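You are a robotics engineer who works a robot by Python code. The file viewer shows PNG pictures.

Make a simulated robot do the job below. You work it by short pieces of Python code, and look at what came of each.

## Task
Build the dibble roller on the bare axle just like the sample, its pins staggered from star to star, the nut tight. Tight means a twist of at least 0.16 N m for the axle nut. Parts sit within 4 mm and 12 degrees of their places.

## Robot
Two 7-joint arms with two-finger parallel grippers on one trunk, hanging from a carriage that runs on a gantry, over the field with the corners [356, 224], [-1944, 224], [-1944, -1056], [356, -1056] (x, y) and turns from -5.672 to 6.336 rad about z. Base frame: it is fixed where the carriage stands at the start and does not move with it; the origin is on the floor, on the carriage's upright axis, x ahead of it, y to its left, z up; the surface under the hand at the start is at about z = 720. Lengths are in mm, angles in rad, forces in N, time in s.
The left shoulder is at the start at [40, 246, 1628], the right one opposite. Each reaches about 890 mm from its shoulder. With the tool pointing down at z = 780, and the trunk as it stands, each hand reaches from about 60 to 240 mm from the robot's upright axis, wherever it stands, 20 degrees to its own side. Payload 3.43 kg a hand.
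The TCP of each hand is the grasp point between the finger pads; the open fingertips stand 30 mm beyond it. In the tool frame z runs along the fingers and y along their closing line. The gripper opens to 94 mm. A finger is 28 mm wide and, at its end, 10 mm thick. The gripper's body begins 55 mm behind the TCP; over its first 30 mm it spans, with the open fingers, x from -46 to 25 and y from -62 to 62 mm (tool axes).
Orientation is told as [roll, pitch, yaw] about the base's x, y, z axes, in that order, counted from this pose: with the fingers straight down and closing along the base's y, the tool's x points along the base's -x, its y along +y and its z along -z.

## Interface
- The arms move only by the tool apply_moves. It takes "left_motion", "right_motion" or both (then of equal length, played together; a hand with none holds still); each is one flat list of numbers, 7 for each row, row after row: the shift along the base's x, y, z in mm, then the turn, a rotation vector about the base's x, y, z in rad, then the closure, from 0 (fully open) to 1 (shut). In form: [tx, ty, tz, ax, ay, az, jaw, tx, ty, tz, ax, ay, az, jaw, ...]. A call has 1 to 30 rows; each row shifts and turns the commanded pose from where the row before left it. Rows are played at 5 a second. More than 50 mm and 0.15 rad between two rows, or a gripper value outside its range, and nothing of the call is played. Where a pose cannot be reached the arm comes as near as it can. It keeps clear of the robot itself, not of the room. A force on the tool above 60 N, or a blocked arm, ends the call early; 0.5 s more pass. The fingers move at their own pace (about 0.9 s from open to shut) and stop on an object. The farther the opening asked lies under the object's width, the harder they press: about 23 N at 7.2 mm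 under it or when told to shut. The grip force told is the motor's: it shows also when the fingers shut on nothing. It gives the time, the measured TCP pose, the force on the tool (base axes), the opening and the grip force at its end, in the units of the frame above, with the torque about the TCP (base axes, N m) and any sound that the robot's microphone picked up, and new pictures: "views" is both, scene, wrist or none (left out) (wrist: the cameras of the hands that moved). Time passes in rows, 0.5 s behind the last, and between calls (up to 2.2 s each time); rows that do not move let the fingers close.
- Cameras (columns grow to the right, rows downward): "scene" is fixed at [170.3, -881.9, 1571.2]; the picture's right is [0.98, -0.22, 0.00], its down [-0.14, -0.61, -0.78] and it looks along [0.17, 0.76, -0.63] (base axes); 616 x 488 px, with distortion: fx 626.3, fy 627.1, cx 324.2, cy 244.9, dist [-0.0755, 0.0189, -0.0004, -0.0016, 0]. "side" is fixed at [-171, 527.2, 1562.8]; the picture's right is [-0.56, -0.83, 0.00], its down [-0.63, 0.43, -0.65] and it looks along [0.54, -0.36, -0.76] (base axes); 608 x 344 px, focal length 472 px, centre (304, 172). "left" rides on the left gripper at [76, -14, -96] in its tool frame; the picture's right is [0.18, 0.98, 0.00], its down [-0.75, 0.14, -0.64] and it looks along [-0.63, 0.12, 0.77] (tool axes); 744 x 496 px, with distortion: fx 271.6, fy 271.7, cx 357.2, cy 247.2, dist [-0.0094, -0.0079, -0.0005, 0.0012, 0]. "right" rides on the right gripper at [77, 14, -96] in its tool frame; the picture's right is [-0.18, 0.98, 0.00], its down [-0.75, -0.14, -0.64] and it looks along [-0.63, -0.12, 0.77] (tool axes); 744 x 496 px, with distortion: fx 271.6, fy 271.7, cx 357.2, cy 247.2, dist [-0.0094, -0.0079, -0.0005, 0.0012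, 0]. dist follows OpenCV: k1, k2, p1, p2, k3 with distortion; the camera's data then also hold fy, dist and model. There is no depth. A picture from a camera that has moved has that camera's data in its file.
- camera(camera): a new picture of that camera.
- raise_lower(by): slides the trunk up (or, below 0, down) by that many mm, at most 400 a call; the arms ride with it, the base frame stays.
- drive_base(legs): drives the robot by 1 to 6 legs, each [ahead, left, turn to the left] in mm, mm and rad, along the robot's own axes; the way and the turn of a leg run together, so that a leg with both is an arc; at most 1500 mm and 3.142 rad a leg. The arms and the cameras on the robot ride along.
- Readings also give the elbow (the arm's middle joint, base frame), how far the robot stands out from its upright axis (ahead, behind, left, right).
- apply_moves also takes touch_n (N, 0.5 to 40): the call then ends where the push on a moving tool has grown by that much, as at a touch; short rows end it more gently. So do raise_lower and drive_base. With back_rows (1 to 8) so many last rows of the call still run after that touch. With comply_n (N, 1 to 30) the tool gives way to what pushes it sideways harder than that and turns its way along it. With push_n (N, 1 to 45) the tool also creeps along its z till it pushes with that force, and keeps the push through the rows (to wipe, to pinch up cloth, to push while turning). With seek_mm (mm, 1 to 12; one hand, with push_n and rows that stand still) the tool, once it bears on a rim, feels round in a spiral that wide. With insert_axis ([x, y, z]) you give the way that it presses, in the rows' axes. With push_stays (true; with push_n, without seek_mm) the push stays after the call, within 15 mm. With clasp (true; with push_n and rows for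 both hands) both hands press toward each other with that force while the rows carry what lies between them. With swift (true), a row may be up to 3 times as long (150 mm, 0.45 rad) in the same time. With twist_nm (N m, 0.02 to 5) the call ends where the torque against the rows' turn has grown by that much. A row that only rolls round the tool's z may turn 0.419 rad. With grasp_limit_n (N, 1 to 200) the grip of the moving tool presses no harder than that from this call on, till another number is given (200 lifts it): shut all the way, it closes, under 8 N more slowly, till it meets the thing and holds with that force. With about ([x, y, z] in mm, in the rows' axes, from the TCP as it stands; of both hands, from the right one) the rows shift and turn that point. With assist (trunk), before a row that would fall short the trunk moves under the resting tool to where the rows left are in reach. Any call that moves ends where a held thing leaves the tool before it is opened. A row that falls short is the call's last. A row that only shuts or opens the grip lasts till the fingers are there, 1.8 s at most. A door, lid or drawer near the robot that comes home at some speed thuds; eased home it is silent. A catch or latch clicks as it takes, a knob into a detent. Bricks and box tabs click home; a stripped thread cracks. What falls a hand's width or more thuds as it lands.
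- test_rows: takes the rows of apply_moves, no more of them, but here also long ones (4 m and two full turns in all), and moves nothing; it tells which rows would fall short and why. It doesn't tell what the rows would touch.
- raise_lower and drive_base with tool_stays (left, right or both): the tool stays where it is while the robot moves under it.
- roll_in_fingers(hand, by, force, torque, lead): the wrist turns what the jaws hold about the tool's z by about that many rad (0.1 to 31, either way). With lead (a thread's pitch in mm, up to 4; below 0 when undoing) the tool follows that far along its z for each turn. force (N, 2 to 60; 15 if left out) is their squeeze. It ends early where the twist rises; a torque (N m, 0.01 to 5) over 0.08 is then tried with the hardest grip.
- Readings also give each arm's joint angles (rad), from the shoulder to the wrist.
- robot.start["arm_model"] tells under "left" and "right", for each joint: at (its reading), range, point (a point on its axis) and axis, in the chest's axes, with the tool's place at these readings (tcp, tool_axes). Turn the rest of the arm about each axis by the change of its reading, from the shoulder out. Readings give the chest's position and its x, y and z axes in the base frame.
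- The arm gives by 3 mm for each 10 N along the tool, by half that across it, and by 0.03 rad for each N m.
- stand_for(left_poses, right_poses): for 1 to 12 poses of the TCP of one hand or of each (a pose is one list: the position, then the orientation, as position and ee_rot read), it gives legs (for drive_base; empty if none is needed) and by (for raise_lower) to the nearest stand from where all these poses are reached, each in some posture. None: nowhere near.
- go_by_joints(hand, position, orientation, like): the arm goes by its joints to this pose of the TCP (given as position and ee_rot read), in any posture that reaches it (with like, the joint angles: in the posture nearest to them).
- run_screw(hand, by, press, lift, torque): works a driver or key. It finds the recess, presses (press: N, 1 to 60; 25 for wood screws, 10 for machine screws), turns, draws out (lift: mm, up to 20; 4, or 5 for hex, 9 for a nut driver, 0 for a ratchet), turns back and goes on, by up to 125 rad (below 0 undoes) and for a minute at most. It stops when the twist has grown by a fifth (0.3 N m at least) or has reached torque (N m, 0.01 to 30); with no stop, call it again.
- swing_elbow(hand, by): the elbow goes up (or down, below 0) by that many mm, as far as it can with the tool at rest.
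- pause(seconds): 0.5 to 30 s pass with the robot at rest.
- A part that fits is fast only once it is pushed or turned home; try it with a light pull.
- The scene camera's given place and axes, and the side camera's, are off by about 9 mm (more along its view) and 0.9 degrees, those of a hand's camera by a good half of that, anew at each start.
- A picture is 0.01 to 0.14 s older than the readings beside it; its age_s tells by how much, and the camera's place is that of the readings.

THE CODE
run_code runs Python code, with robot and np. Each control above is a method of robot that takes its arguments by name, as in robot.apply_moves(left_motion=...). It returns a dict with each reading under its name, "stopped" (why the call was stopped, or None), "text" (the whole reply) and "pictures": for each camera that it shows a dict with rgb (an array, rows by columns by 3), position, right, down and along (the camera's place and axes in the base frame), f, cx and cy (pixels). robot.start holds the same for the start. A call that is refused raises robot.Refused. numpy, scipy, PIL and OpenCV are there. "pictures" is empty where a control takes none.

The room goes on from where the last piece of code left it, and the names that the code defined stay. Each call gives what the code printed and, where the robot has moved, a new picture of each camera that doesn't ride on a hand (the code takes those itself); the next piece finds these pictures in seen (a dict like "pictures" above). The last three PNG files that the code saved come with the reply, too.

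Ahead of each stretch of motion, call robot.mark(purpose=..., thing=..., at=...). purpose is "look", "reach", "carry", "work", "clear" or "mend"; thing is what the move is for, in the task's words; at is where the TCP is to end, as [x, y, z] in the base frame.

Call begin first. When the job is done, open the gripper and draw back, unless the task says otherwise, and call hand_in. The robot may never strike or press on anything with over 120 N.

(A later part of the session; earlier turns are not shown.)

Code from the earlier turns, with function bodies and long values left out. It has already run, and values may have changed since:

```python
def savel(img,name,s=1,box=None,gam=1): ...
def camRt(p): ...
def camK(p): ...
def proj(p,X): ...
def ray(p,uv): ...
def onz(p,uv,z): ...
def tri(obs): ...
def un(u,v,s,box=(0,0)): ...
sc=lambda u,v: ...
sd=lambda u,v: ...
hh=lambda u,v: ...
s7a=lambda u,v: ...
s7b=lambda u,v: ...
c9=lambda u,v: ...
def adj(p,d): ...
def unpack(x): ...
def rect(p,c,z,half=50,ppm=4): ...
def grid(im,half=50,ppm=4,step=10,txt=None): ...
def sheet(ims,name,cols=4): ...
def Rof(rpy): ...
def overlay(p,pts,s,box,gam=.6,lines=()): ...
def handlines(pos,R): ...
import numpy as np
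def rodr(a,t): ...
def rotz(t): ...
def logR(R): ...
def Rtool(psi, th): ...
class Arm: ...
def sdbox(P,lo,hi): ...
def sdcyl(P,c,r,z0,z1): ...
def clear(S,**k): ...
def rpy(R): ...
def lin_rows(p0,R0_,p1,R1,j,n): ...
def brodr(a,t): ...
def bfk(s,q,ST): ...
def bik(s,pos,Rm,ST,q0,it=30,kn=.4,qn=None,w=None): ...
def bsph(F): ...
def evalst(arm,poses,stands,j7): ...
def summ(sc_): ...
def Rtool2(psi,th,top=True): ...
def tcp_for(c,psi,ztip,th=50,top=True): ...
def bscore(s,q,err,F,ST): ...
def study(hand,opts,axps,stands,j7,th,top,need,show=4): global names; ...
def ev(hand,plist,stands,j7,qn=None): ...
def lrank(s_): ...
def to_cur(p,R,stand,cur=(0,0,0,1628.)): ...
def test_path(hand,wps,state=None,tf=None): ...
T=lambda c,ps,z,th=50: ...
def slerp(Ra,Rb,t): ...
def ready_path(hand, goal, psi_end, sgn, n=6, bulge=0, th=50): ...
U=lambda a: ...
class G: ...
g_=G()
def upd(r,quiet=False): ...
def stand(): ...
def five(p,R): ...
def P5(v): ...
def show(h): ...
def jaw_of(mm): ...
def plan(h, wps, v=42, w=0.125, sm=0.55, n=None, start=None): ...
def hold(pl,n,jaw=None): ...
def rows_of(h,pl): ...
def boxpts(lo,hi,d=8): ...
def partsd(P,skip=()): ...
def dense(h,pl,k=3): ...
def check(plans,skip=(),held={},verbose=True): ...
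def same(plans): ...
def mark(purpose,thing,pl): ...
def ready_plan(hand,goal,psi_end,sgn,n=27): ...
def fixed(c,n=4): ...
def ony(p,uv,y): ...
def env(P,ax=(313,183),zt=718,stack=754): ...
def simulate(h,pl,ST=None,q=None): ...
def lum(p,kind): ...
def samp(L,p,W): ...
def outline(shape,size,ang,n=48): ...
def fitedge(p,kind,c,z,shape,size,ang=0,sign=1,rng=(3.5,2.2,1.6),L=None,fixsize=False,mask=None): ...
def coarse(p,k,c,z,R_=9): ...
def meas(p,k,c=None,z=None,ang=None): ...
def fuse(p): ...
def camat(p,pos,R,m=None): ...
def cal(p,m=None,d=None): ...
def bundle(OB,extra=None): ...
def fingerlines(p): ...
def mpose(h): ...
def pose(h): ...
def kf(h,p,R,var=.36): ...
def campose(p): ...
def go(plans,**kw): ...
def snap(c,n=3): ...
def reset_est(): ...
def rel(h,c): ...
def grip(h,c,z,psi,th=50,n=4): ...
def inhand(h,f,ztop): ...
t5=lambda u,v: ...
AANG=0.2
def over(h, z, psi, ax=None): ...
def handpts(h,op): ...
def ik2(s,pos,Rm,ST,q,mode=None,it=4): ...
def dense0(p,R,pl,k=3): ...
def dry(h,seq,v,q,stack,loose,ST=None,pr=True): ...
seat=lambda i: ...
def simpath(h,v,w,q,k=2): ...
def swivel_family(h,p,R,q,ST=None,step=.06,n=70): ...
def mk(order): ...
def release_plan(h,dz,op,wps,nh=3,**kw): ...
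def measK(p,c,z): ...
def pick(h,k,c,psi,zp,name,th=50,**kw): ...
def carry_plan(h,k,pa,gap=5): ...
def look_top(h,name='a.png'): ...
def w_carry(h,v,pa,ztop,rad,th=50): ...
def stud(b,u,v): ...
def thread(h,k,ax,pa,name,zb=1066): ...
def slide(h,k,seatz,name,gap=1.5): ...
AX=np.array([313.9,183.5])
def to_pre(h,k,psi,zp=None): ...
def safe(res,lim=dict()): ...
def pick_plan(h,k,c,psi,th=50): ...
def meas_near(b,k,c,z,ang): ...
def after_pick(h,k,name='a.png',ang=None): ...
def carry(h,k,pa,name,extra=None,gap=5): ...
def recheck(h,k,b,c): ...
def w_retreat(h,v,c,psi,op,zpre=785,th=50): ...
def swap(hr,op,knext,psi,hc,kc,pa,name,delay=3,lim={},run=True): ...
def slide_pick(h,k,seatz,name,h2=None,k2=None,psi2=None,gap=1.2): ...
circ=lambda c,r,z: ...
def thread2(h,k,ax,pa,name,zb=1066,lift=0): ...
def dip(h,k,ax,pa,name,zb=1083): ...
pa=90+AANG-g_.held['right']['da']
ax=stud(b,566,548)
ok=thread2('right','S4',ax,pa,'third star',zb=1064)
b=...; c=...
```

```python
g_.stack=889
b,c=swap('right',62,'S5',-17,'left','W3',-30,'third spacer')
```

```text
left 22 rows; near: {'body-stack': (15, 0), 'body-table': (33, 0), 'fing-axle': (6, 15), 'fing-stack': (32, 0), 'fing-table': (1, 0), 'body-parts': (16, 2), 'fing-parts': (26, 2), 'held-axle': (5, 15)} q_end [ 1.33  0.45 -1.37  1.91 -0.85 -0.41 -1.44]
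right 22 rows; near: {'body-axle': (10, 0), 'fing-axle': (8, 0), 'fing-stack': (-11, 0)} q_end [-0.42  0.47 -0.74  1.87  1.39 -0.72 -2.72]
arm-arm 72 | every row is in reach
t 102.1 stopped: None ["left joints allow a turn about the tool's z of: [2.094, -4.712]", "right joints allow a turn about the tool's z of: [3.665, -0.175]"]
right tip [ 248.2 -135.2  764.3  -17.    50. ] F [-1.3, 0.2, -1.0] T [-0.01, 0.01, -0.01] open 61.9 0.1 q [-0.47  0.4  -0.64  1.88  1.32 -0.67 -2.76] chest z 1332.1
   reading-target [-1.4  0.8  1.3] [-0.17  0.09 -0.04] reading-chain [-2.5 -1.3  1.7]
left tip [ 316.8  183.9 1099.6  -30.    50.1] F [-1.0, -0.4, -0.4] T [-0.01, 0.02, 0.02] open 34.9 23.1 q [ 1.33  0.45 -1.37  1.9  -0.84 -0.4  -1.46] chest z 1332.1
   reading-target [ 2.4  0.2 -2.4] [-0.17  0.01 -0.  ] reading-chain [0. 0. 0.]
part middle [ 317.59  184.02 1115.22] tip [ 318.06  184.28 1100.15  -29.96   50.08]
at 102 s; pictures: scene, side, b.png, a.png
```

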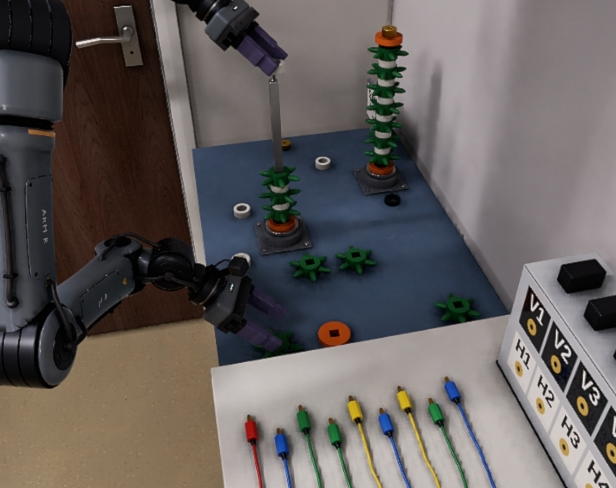

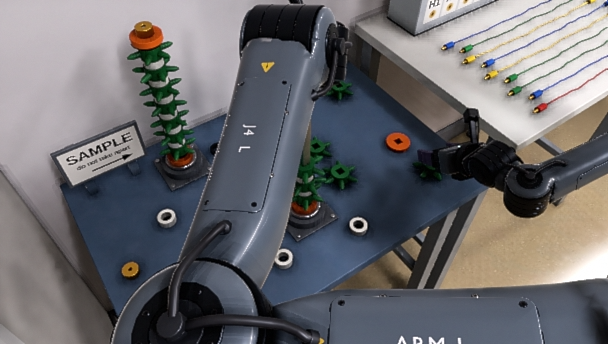

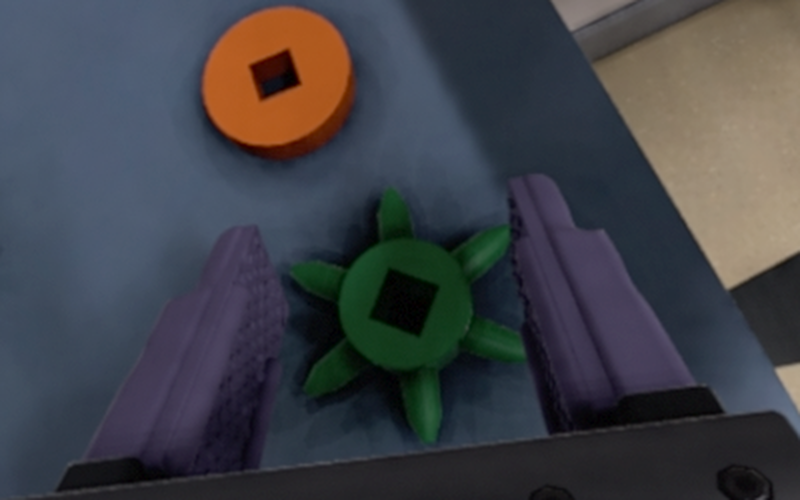

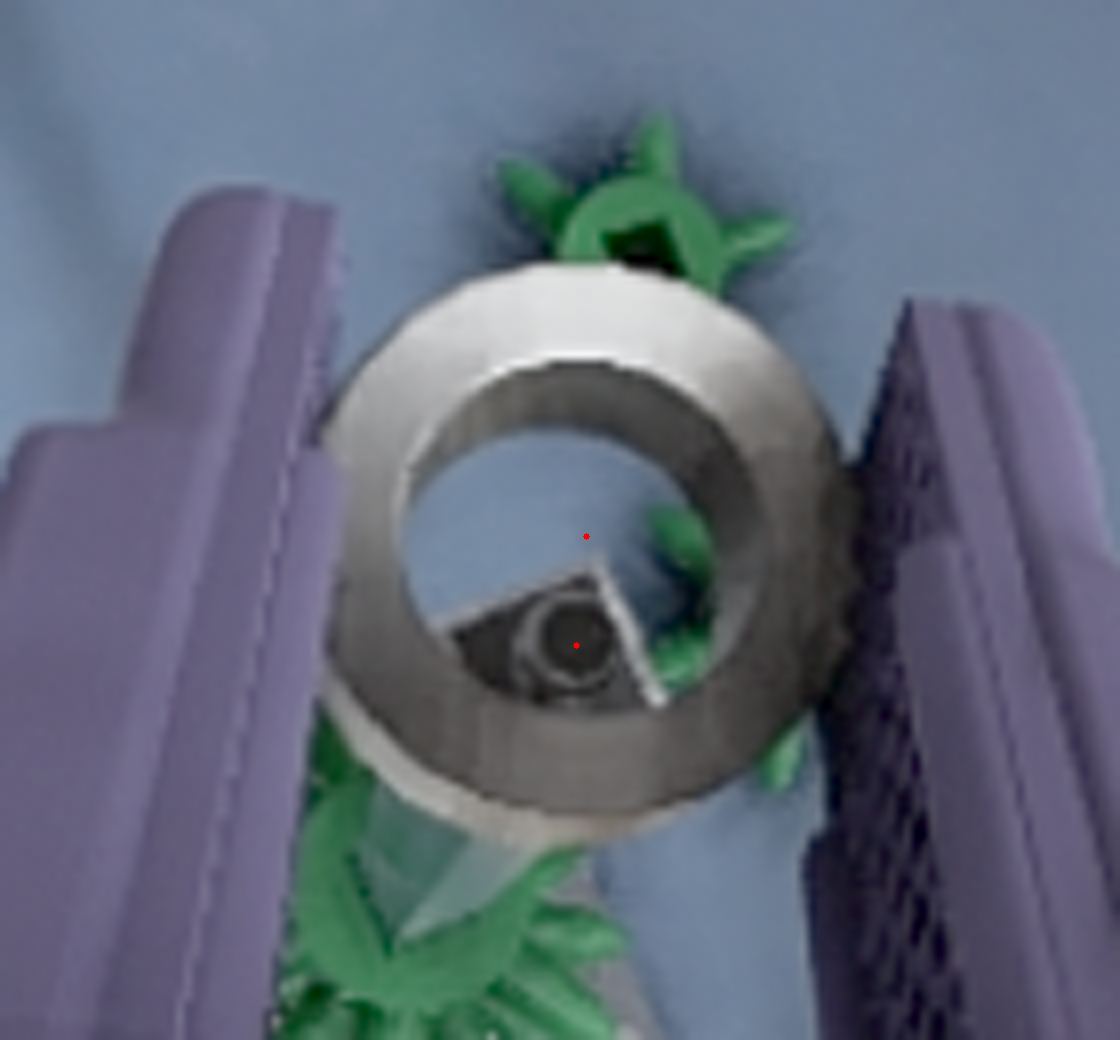

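```python
ax=stud(b,576,636)
b,c=dip('left','W3',ax,-30,'third spacer')
```

```text
axle seen at [314.52 183.24]
t 103.4 stopped: None ["left joints allow a turn about the tool's z of: [2.094, -4.887]"]
left tip [ 314.4  183.3 1084.5  -30.    50. ] F [0.1, 0.0, -0.5] T [-0.01, 0.01, 0.05] open 34.9 23.1 q [ 1.3   0.46 -1.39  1.9  -0.81 -0.42 -1.49] chest z 1332.0
   reading-target [-1.8 -0.5 -0.6] [-0.17  0.01 -0.  ] reading-chain [-0.5 -0.2 -0.1]
part middle [ 313.55  183.37 1099.46] tip [ 314.01  183.65 1084.38  -29.97   50.01]
at 103 s; pictures: scene, side, a.png
```

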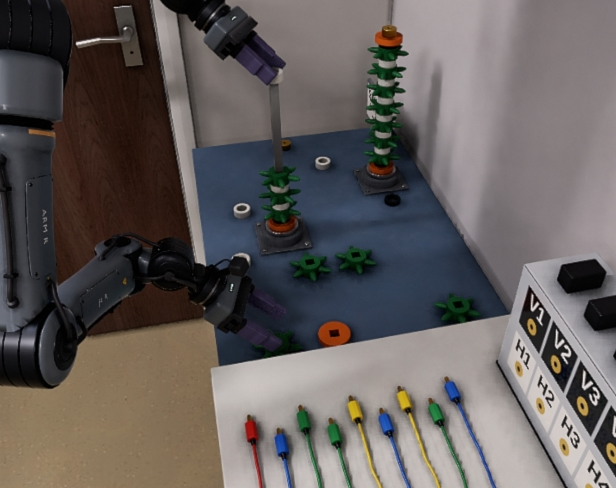

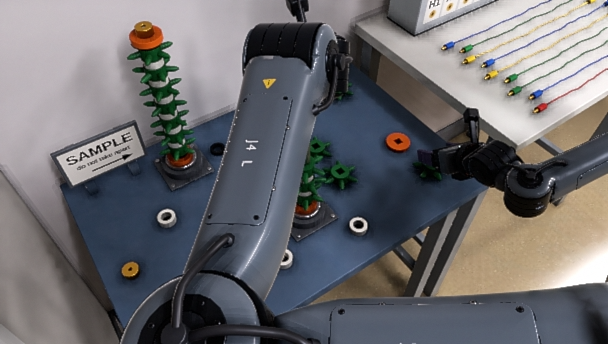

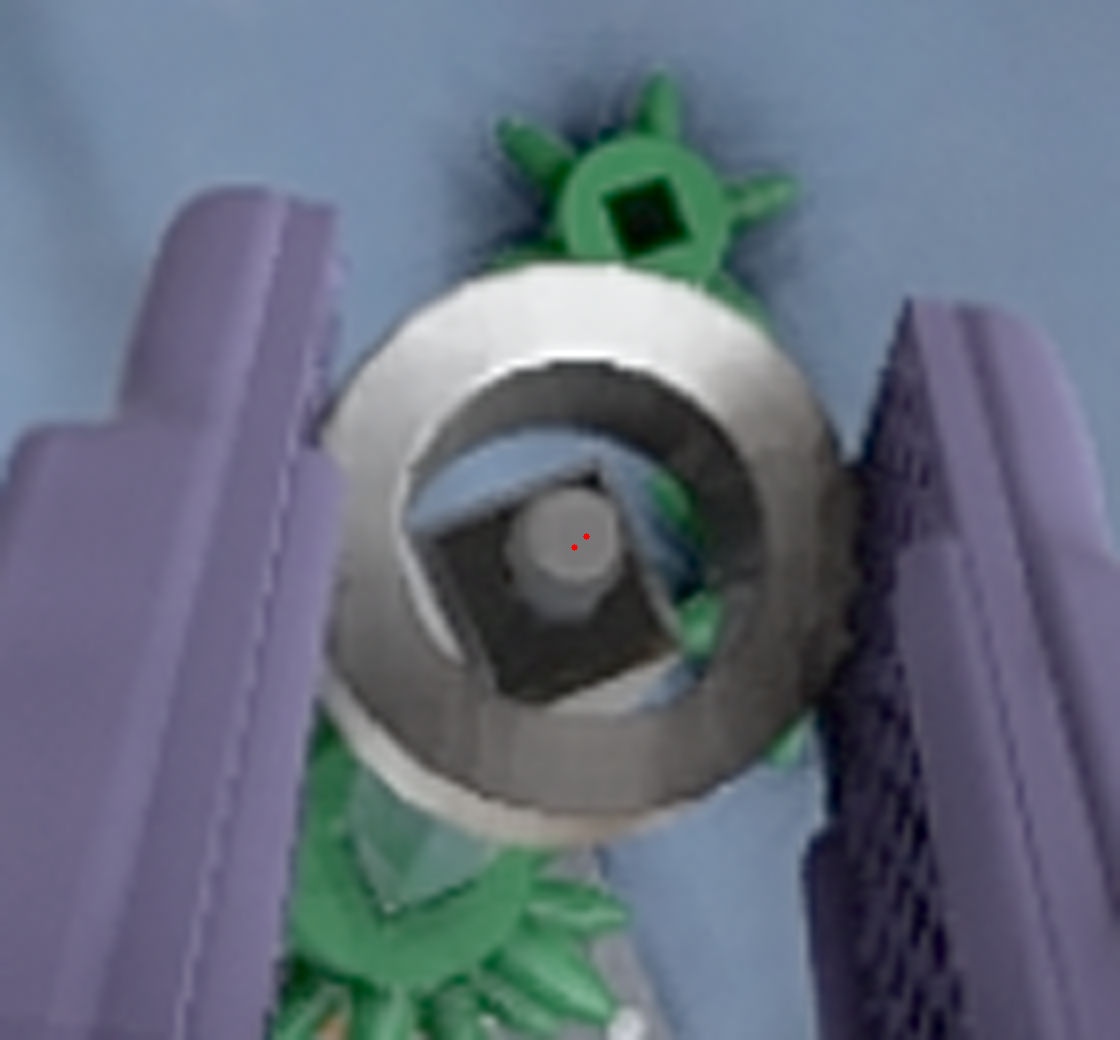

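```python
ax=stud(b,572,534)
ok=thread2('left','W3',ax,-30,'third spacer')
if ok: slide_pick('left','W3',889.2,'third spacer','right','S5',-17)
else: b,c=look_top('left')
```

```text
axle seen at [314.77 183.25]
t 104.8 stopped: None ["left joints allow a turn about the tool's z of: [2.094, -5.061]"]
left tip [ 314.6  183.4 1067.6  -29.9   50. ] F [0.8, 0.4, -0.5] T [0.01, -0.01, 0.01] open 34.9 23.3 q [ 1.27  0.46 -1.41  1.89 -0.77 -0.44 -1.53] chest z 1332.0
   reading-target [-2.7 -0.6 -0.3] [-0.13 -0.01  0.21] reading-chain [-2.5 -0.2 -0.1]
S5 seen [0.4 0.4] 44.2 17.4 48
left 7 rows; near: {'body-axle': (11, 6), 'fing-axle': (6, 6), 'fing-stack': (3, 6)} q_end [ 1.01  0.42 -1.61  1.63 -0.34 -0.4  -1.93]
right 7 rows; near: {'fing-table': (14, 6)} q_end [-0.46  0.4  -0.65  1.77  1.23 -0.64 -2.63]
arm-arm 226 | every row is in reach
t 106.8 stopped: None ["left joints allow a turn about the tool's z of: [1.745, -4.363]", "right joints allow a turn about the tool's z of: [3.316, -0.524]"]
left tip [314.1 183.1 892.3 -30.   50.1] F [1.6, -0.3, -0.1] T [0.04, -0.04, 0.01] open 34.8 22.3 q [ 1.    0.42 -1.6   1.64 -0.34 -0.4  -1.94] chest z 1332.0
   reading-target [-1.7 -1.1  0.6] [-0.15 -0.11 -0.02] reading-chain [-2.  -0.7  0.7]
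right tip [ 250.1 -135.   733.6  -15.8   50. ] F [-0.2, 0.1, 0.1] T [-0.01, 0.01, 0.01] open 40.4 22.8 q [-0.45  0.4  -0.65  1.76  1.23 -0.64 -2.64] chest z 1332.0
   reading-target [ 1.6  0.7 -0.7] [-0.13  0.08  0.  ] reading-chain [-0.3 -1.1  0.2]
part bottom at 890.6
S5 rel [-2.33 -0.16] ang 44.16 size 17.62 41
in hand {'c': array([-6.23,  0.17, 20.44]), 'up': array([ 0.77,  0.  , -0.64]), 'da': np.float64(59.95774737262941), 'top': np.float64(12.091893259328913)}
at 107 s; pictures: scene, side, b.png, a.png
```

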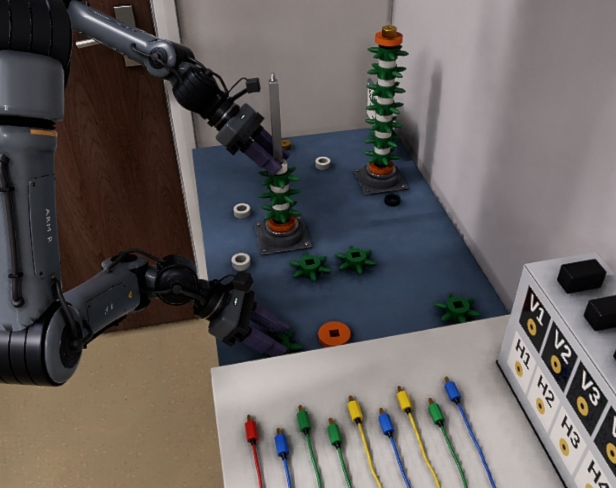

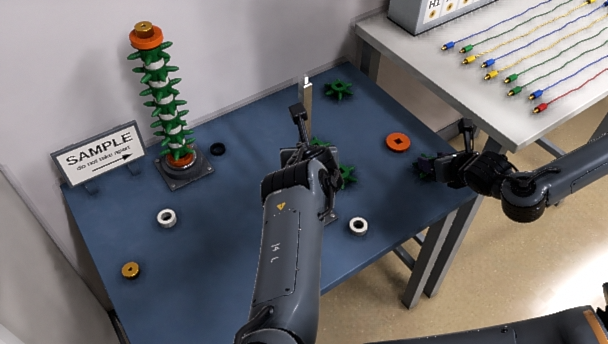

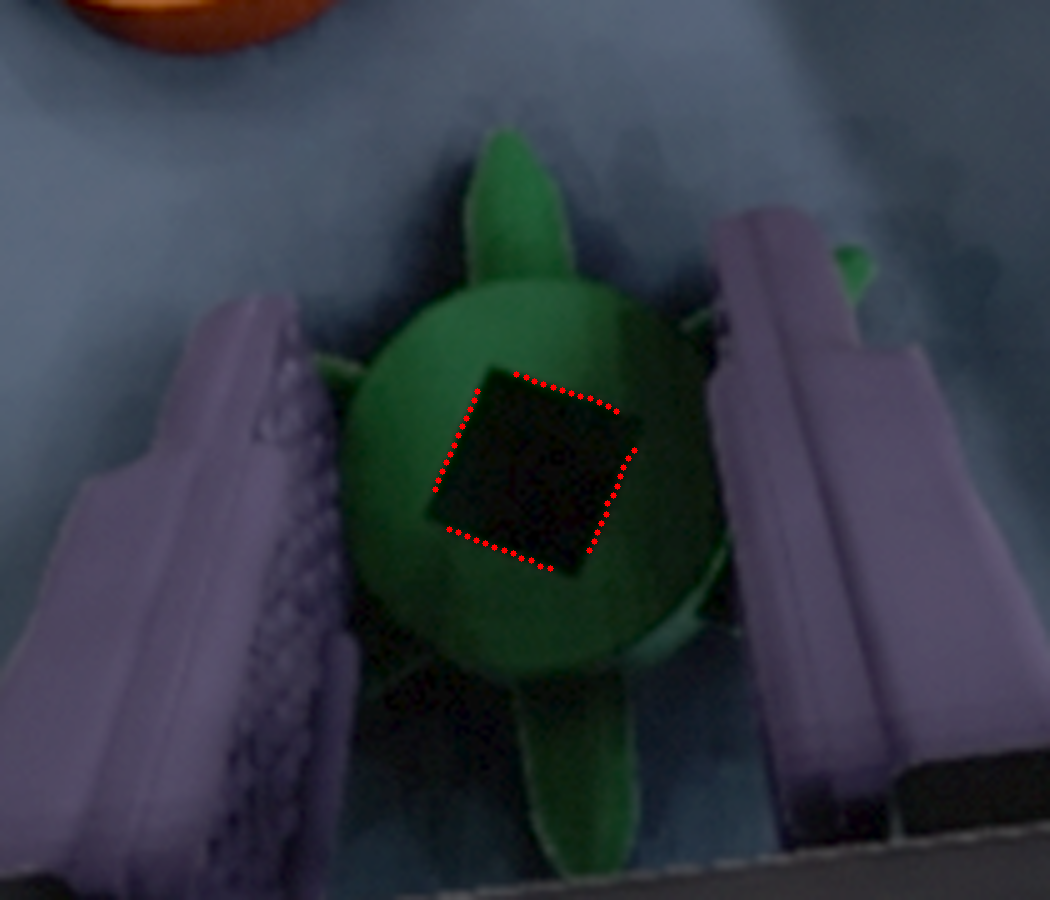

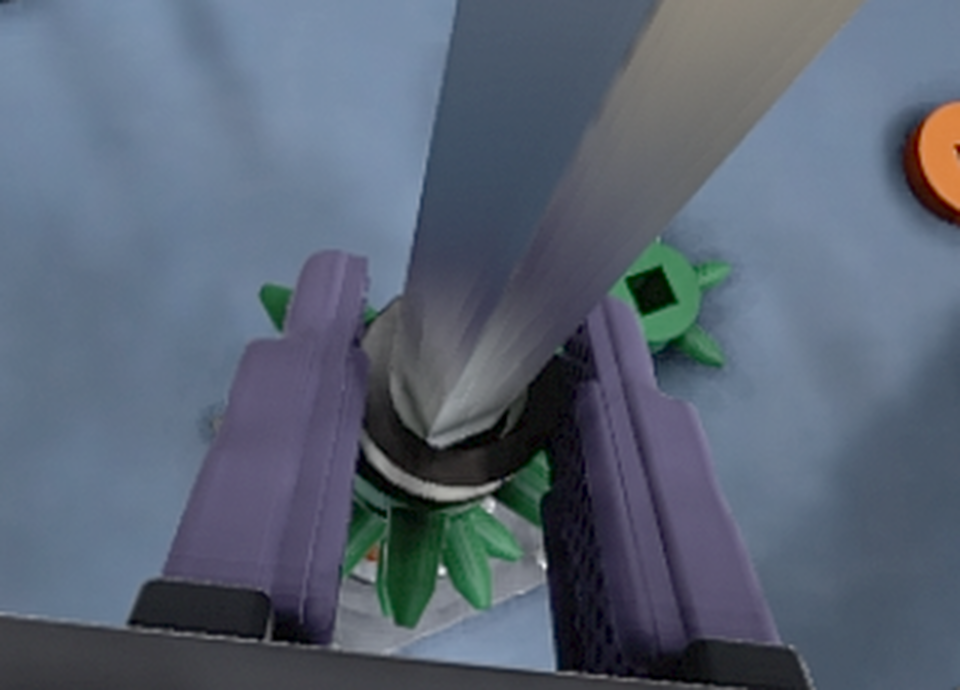

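```python
g_.az=None
def w_carry(h,v,pa,ztop,rad,th=50):
    c=v[:2]; d=c-AX; az=np.degrees(np.arctan2(d@U(pa+90),d@U(pa))); side=np.sign(az) if abs(az)<150 else (-1 if h=='right' else 1); az=side*np.clip(abs(az),70,105)
    if g_.az is not None: az=g_.az
    a=AX+105*U(pa+az); mid=.45*c+.55*a; big=abs(pa-v[3])>70
    if np.hypot(*(mid-AX))<112: mid=AX+(mid-AX)/np.hypot(*(mid-AX))*112
    return [[*c,v[2]+62,v[3]+(pa-v[3])*.08,th],[*mid,950,pa+(v[3]-pa)*(.42 if big else .2),th],[*a,ztop+2,pa+(v[3]-pa)*(.1 if big else 0),th],[*(AX*.55+a*.45),ztop+12,pa,th],[*AX,ztop,pa,th]]
g_.stack=906; g_.az=165
pa=180+AANG-g_.held['right']['da']; print(pa)
b,c=swap('left',54,'W1',-10,'right','S5',pa,'fourth star',delay=1)
g_.az=None
```

```text
120.24225262737058
left 23 rows; near: {'body-axle': (11, 2), 'fing-axle': (6, 0), 'fing-stack': (-13, 2), 'fing-table': (33, 22)} q_end [ 0.68  0.26 -1.91  1.53  0.4  -0.75 -2.12]
right 23 rows; near: {'fing-axle': (20, 22), 'fing-table': (14, 0), 'held-parts': (32, 0), 'held-axle': (5, 22)} q_end [ 0.98  0.73 -0.69  1.74 -1.42  0.22 -2.28]
arm-arm 110 | every row is in reach
t 112.3 stopped: None ["left joints allow a turn about the tool's z of: [1.745, -3.84]", "right joints allow a turn about the tool's z of: [5.236, -0.873]"]
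left tip [211.2 112.3 752.5 -10.3  50.2] F [0.0, -0.3, 0.8] T [-0.04, 0.01, -0.01] open 53.6 0.1 q [ 0.68  0.27 -1.92  1.53  0.41 -0.75 -2.13] chest z 1333.9
   reading-target [-4.   1.5 -0.1] [ 0.06 -0.26 -0.27] reading-chain [0. 0. 0.]
right tip [ 312.2  185.7 1114.1  120.2   49.9] F [-0.2, 0.2, 0.9] T [0.0, -0.02, -0.01] open 40.4 23.0 q [ 1.14  0.84 -0.97  1.77 -1.22  0.34 -2.22] chest z 1333.9
   reading-target [-1.3  0.8 -0.8] [-0.19 -0.2  -0.03] reading-chain [-2.5 -0.5  0. ]
part middle [ 313.37  183.92 1126.34] tip [ 312.06  185.82 1114.24  120.24   49.86]
at 112 s; pictures: scene, side, b.png, a.png
```

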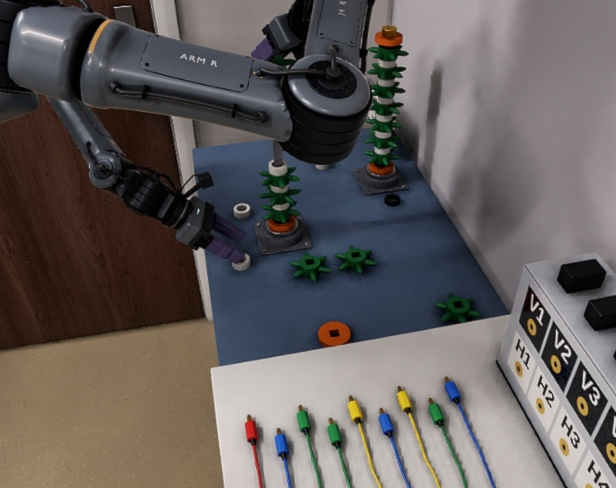

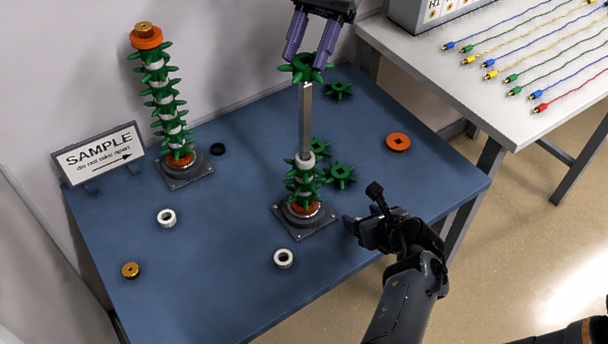

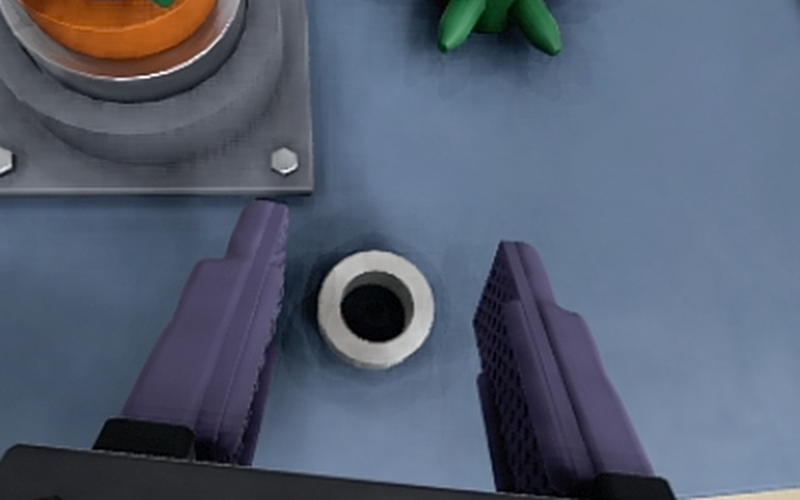

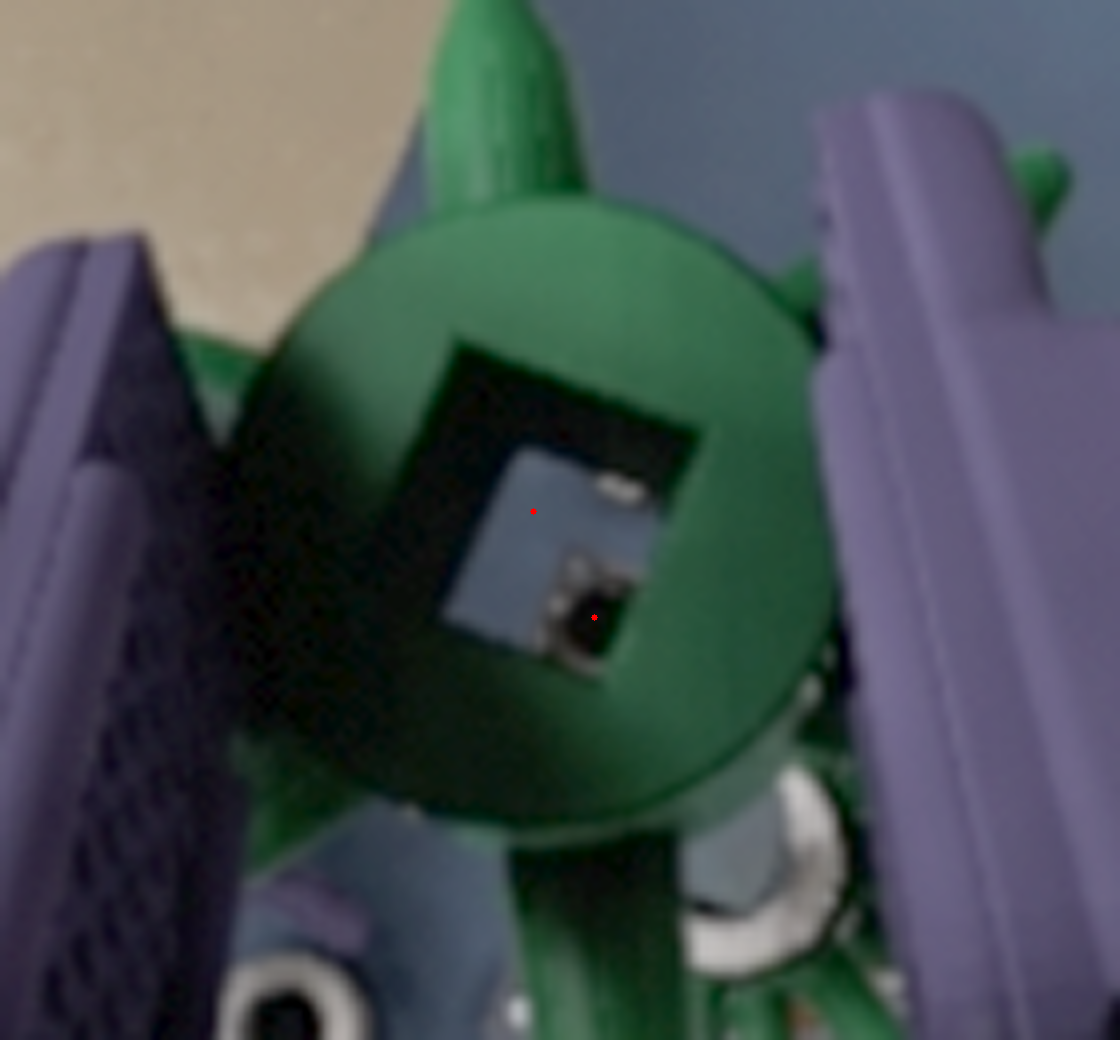

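```python
ax=stud(b,602,623); ax=c[:2]+.8*(ax-c[:2])
b,c=dip('right','S5',ax,pa,'fourth star')
```

```text
axle seen at [314.65 183.31]
t 113.5 stopped: None ["right joints allow a turn about the tool's z of: [5.236, -0.873]"]
right tip [ 313.1  185.1 1096.8  120.2   49.9] F [-0.8, 0.3, -0.4] T [-0.04, 0.01, 0.02] open 40.4 23.2 q [ 1.11  0.84 -0.98  1.76 -1.2   0.33 -2.25] chest z 1333.8
   reading-target [-0.1 -0.8 -1.3] [-0.23 -0.13 -0.06] reading-chain [-1.9 -1.6 -0.6]
part middle [ 314.62  183.13 1109.08] tip [ 313.31  185.03 1096.98  120.24   49.9 ]
at 114 s; pictures: scene, side, a.png
```

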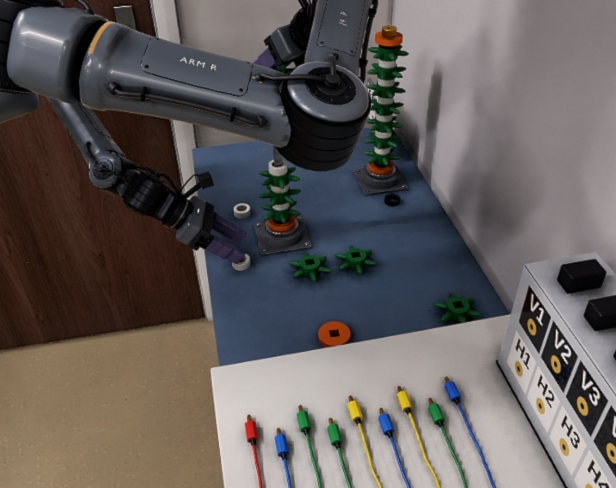

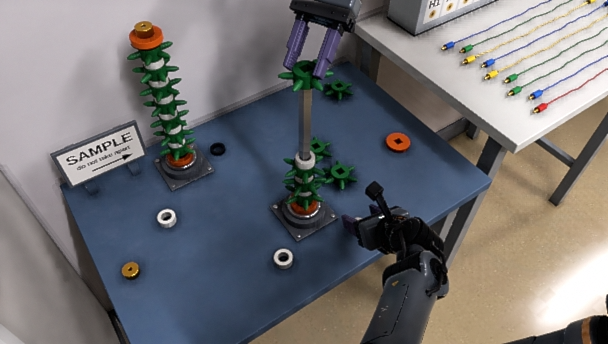

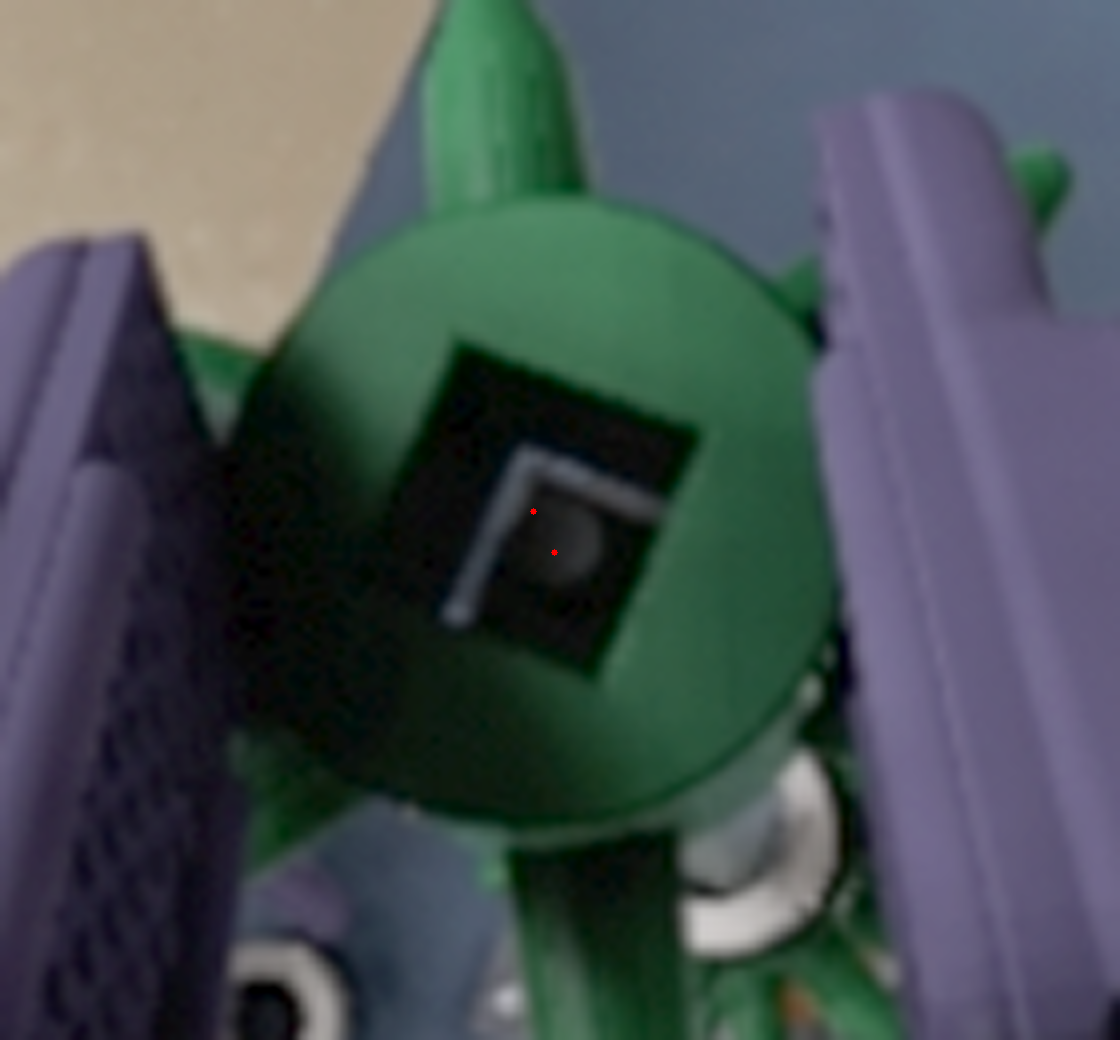

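```python
ax=stud(b,558,546); ax=c[:2]+.8*(ax-c[:2])
_safe=safe
def safe(res,lim=dict()): return _safe(res,{'body-axle':8,**lim})
ok=thread2('right','S5',ax,pa,'fourth star',zb=1064)
if ok: slide_pick('right','S5',906.2,'fourth star','left','W1',-10)
else: b,c=look_top('right')
```

```text
axle seen at [314.02 183.98]
t 115.1 stopped: None ["right joints allow a turn about the tool's z of: [5.236, -0.698]"]
right tip [ 313.   185.6 1078.1  120.2   50. ] F [0.0, 1.5, 0.1] T [0.01, 0.0, -0.01] open 40.4 23.1 q [ 1.08  0.84 -1.    1.74 -1.17  0.31 -2.28] chest z 1333.8
   reading-target [ 1.  -0.5 -0.1] [-0.09 -0.14 -0.03] reading-chain [-0.5 -1.5  0.5]
W1 seen [ 0.2 -0.2] -0.0 23.7 48
left 6 rows; near: {'fing-table': (2, 2)} q_end [ 0.65  0.22 -1.93  1.41  0.41 -0.68 -2.1 ]
right 6 rows; near: {'body-axle': (9, 5), 'fing-axle': (9, 5), 'fing-stack': (16, 5)} q_end [ 0.89  0.77 -1.14  1.52 -0.98  0.27 -2.57]
arm-arm 99 | every row is in reach
t 116.7 stopped: None ["left joints allow a turn about the tool's z of: [1.745, -3.665]", "right joints allow a turn about the tool's z of: [5.76, -0.524]"]
right tip [313.9 186.5 918.1 120.2  49.7] F [-0.2, 0.8, -0.5] T [0.01, 0.01, -0.02] open 40.4 22.5 q [ 0.89  0.76 -1.15  1.52 -0.98  0.27 -2.57] chest z 1333.8
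   reading-target [ 0.8  0.9 -3.3] [-0.2  -0.12 -0.05] reading-chain [0. 0. 0.]
left tip [215.3 110.3 721.8 -10.1  49.9] F [0.4, 0.5, -0.8] T [0.02, -0.05, -0.01] open 35.7 23.1 q [ 0.65  0.22 -1.93  1.4   0.4  -0.68 -2.1 ] chest z 1333.8
   reading-target [ 1.1 -1.1 -1.8] [ 0.11  0.19 -0.2 ] reading-chain [ 1.6 -1.  -1.2]
part bottom at 904.0
W1 rel [-0.82 -0.37] ang 0.0 size 23.67 39
in hand {'c': array([-3.2 ,  0.35, 19.83]), 'up': array([ 0.76, -0.  , -0.64]), 'da': np.float64(10.100541139751748), 'top': np.float64(14.808053825382217)}
at 117 s; pictures: scene, side, b.png, a.png
```

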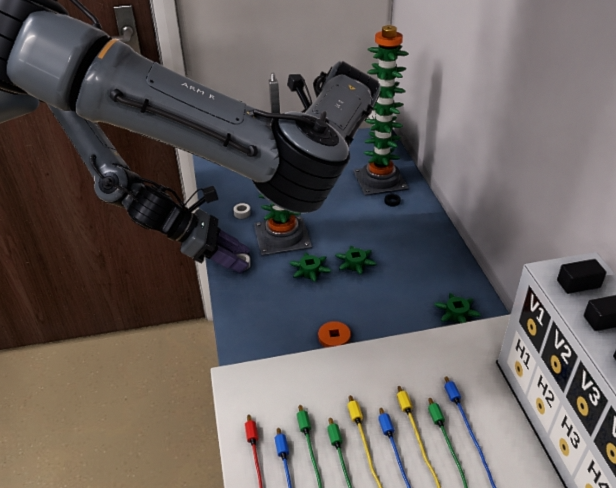

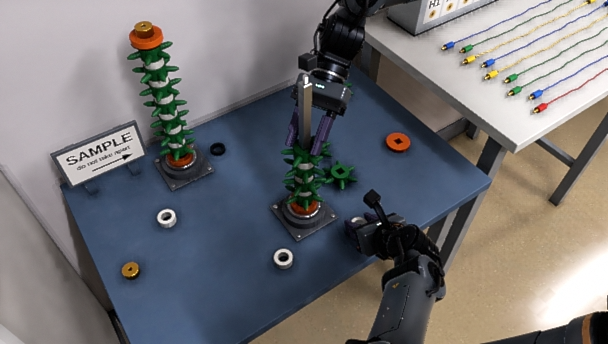

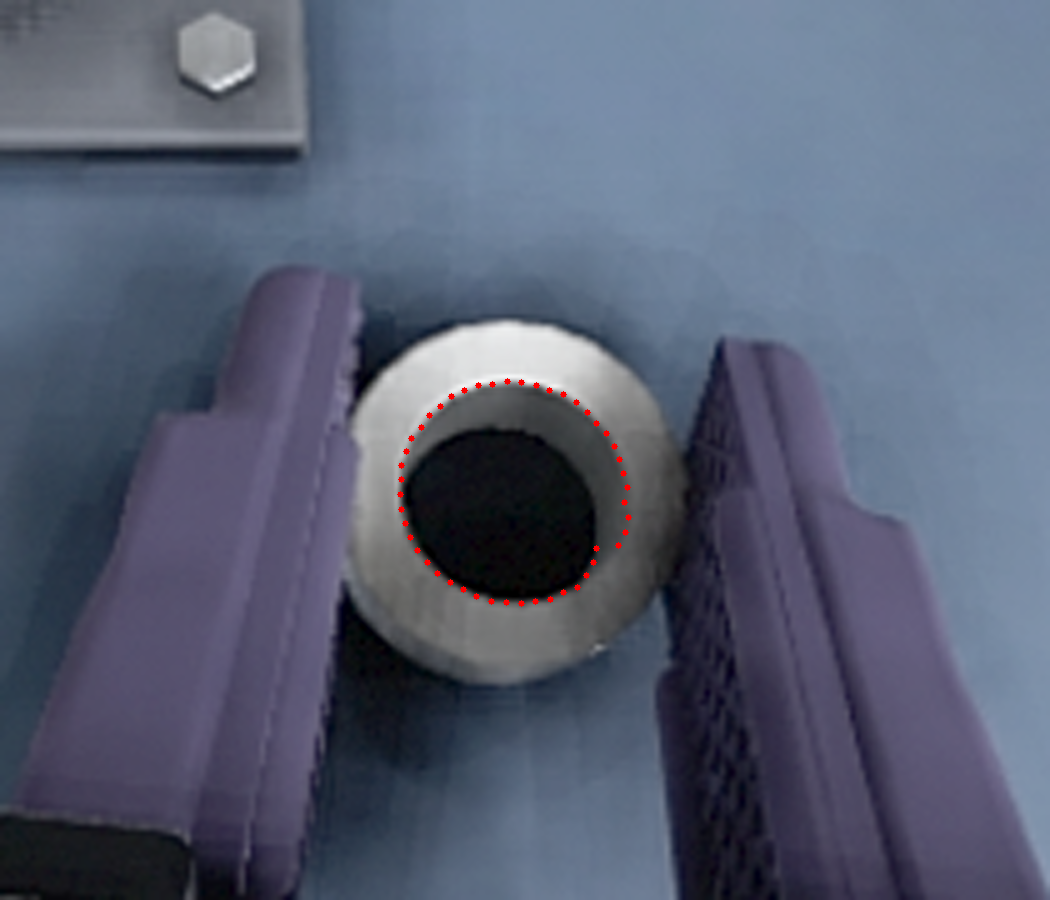

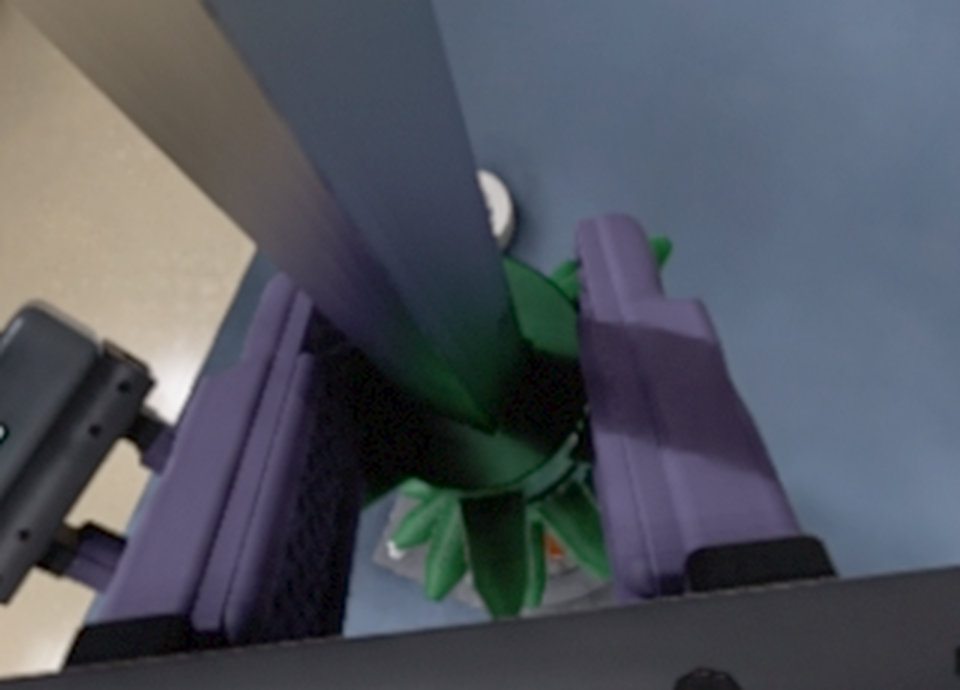

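```python
g_.stack=931.5; g_.az=-125
b,c=swap('right',62,'S3',91,'left','W1',-30,'fourth spacer')
g_.az=None
```

```text
left 16 rows; near: {'fing-axle': (7, 15), 'fing-table': (2, 2), 'held-axle': (5, 15)} q_end [ 1.26  0.44 -1.29  1.9  -0.9  -0.44 -1.48]
right 16 rows; near: {'body-axle': (8, 0), 'fing-axle': (8, 0), 'fing-stack': (-12, 2), 'fing-parts': (26, 11)} q_end [ 0.41  0.94 -1.08  1.46 -0.41  0.2  -2.53]
arm-arm 83 | every row is in reach
t 120.4 stopped: None ["left joints allow a turn about the tool's z of: [2.094, -4.712]", "right joints allow a turn about the tool's z of: [6.283, -0.524]"]
right tip [349.   59.1 765.   91.   50.1] F [-0.5, 0.3, 0.4] T [-0.03, -0.03, 0.0] open 62.5 0.0 q [ 0.42  0.95 -1.08  1.48 -0.41  0.21 -2.52] chest z 1331.2
   reading-target [0.5 0.8 2.8] [ 0.3   0.19 -0.1 ] reading-chain [ 0.1 -0.1  4. ]
left tip [ 316.9  184.7 1104.4  -30.    50. ] F [-0.9, -0.1, -0.3] T [0.03, -0.02, 0.0] open 35.7 23.1 q [ 1.26  0.44 -1.27  1.9  -0.92 -0.44 -1.48] chest z 1331.2
   reading-target [2.1 1.3 2.1] [ 0.05 -0.05  0.03] reading-chain [0. 0. 0.]
part middle [ 315.38  185.35 1118.44] tip [ 316.29  185.26 1103.64  -29.92   49.94]
at 120 s; pictures: scene, side, b.png, a.png
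```

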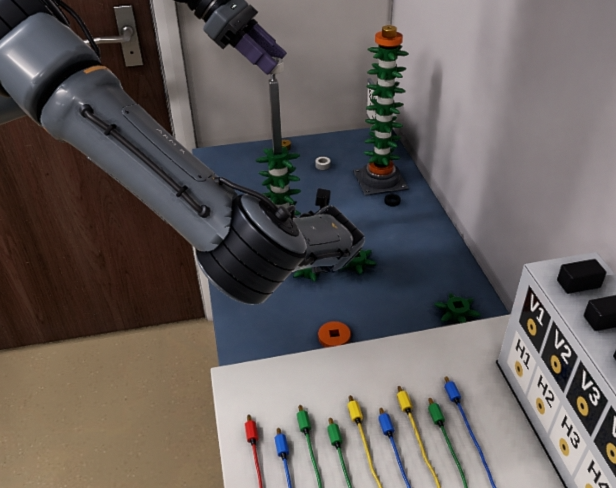

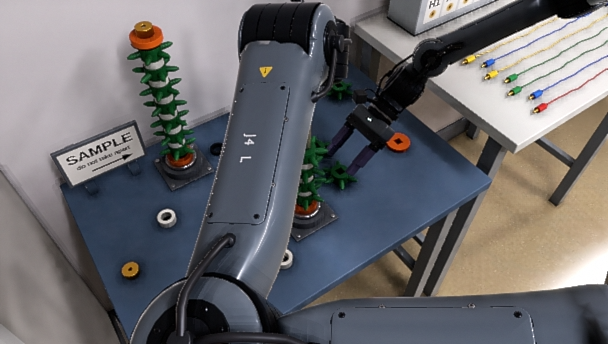

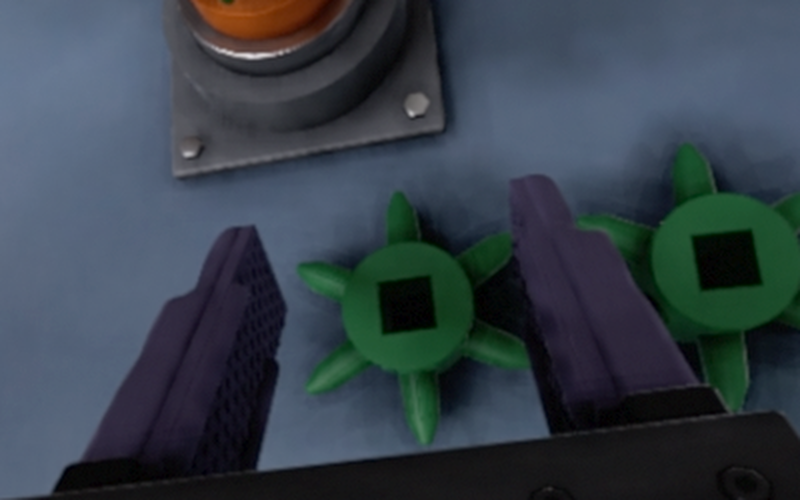

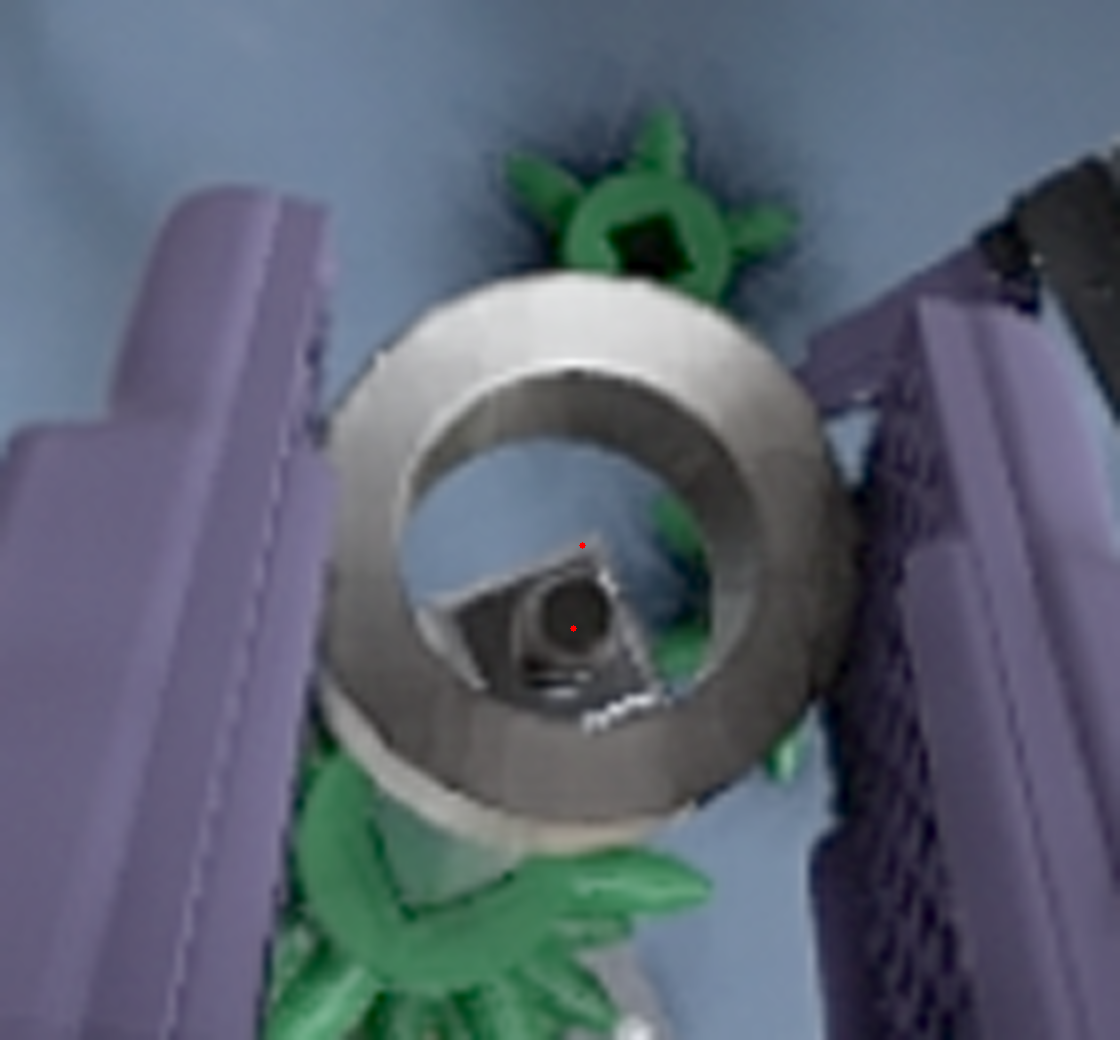

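```python
ax=stud(b,575,616); ax=c[:2]+.8*(ax-c[:2])
b,c=dip('left','W1',ax,-30,'fourth spacer')
```

```text
axle seen at [314.69 183.02]
t 121.6 stopped: None ["left joints allow a turn about the tool's z of: [2.094, -4.887]"]
left tip [ 315.3  182.6 1084.7  -30.    50. ] F [0.6, -0.2, 1.2] T [0.02, 0.03, -0.02] open 35.7 22.9 q [ 1.23  0.44 -1.3   1.89 -0.87 -0.46 -1.52] chest z 1331.2
   reading-target [-1.3 -2.1 -0.8] [ 0.05 -0.05  0.03] reading-chain [-2.  -1.6 -1.5]
part middle [ 314.24  182.5  1099.39] tip [ 315.16  182.39 1084.59  -29.98   50.  ]
at 122 s; pictures: scene, side, a.png
```

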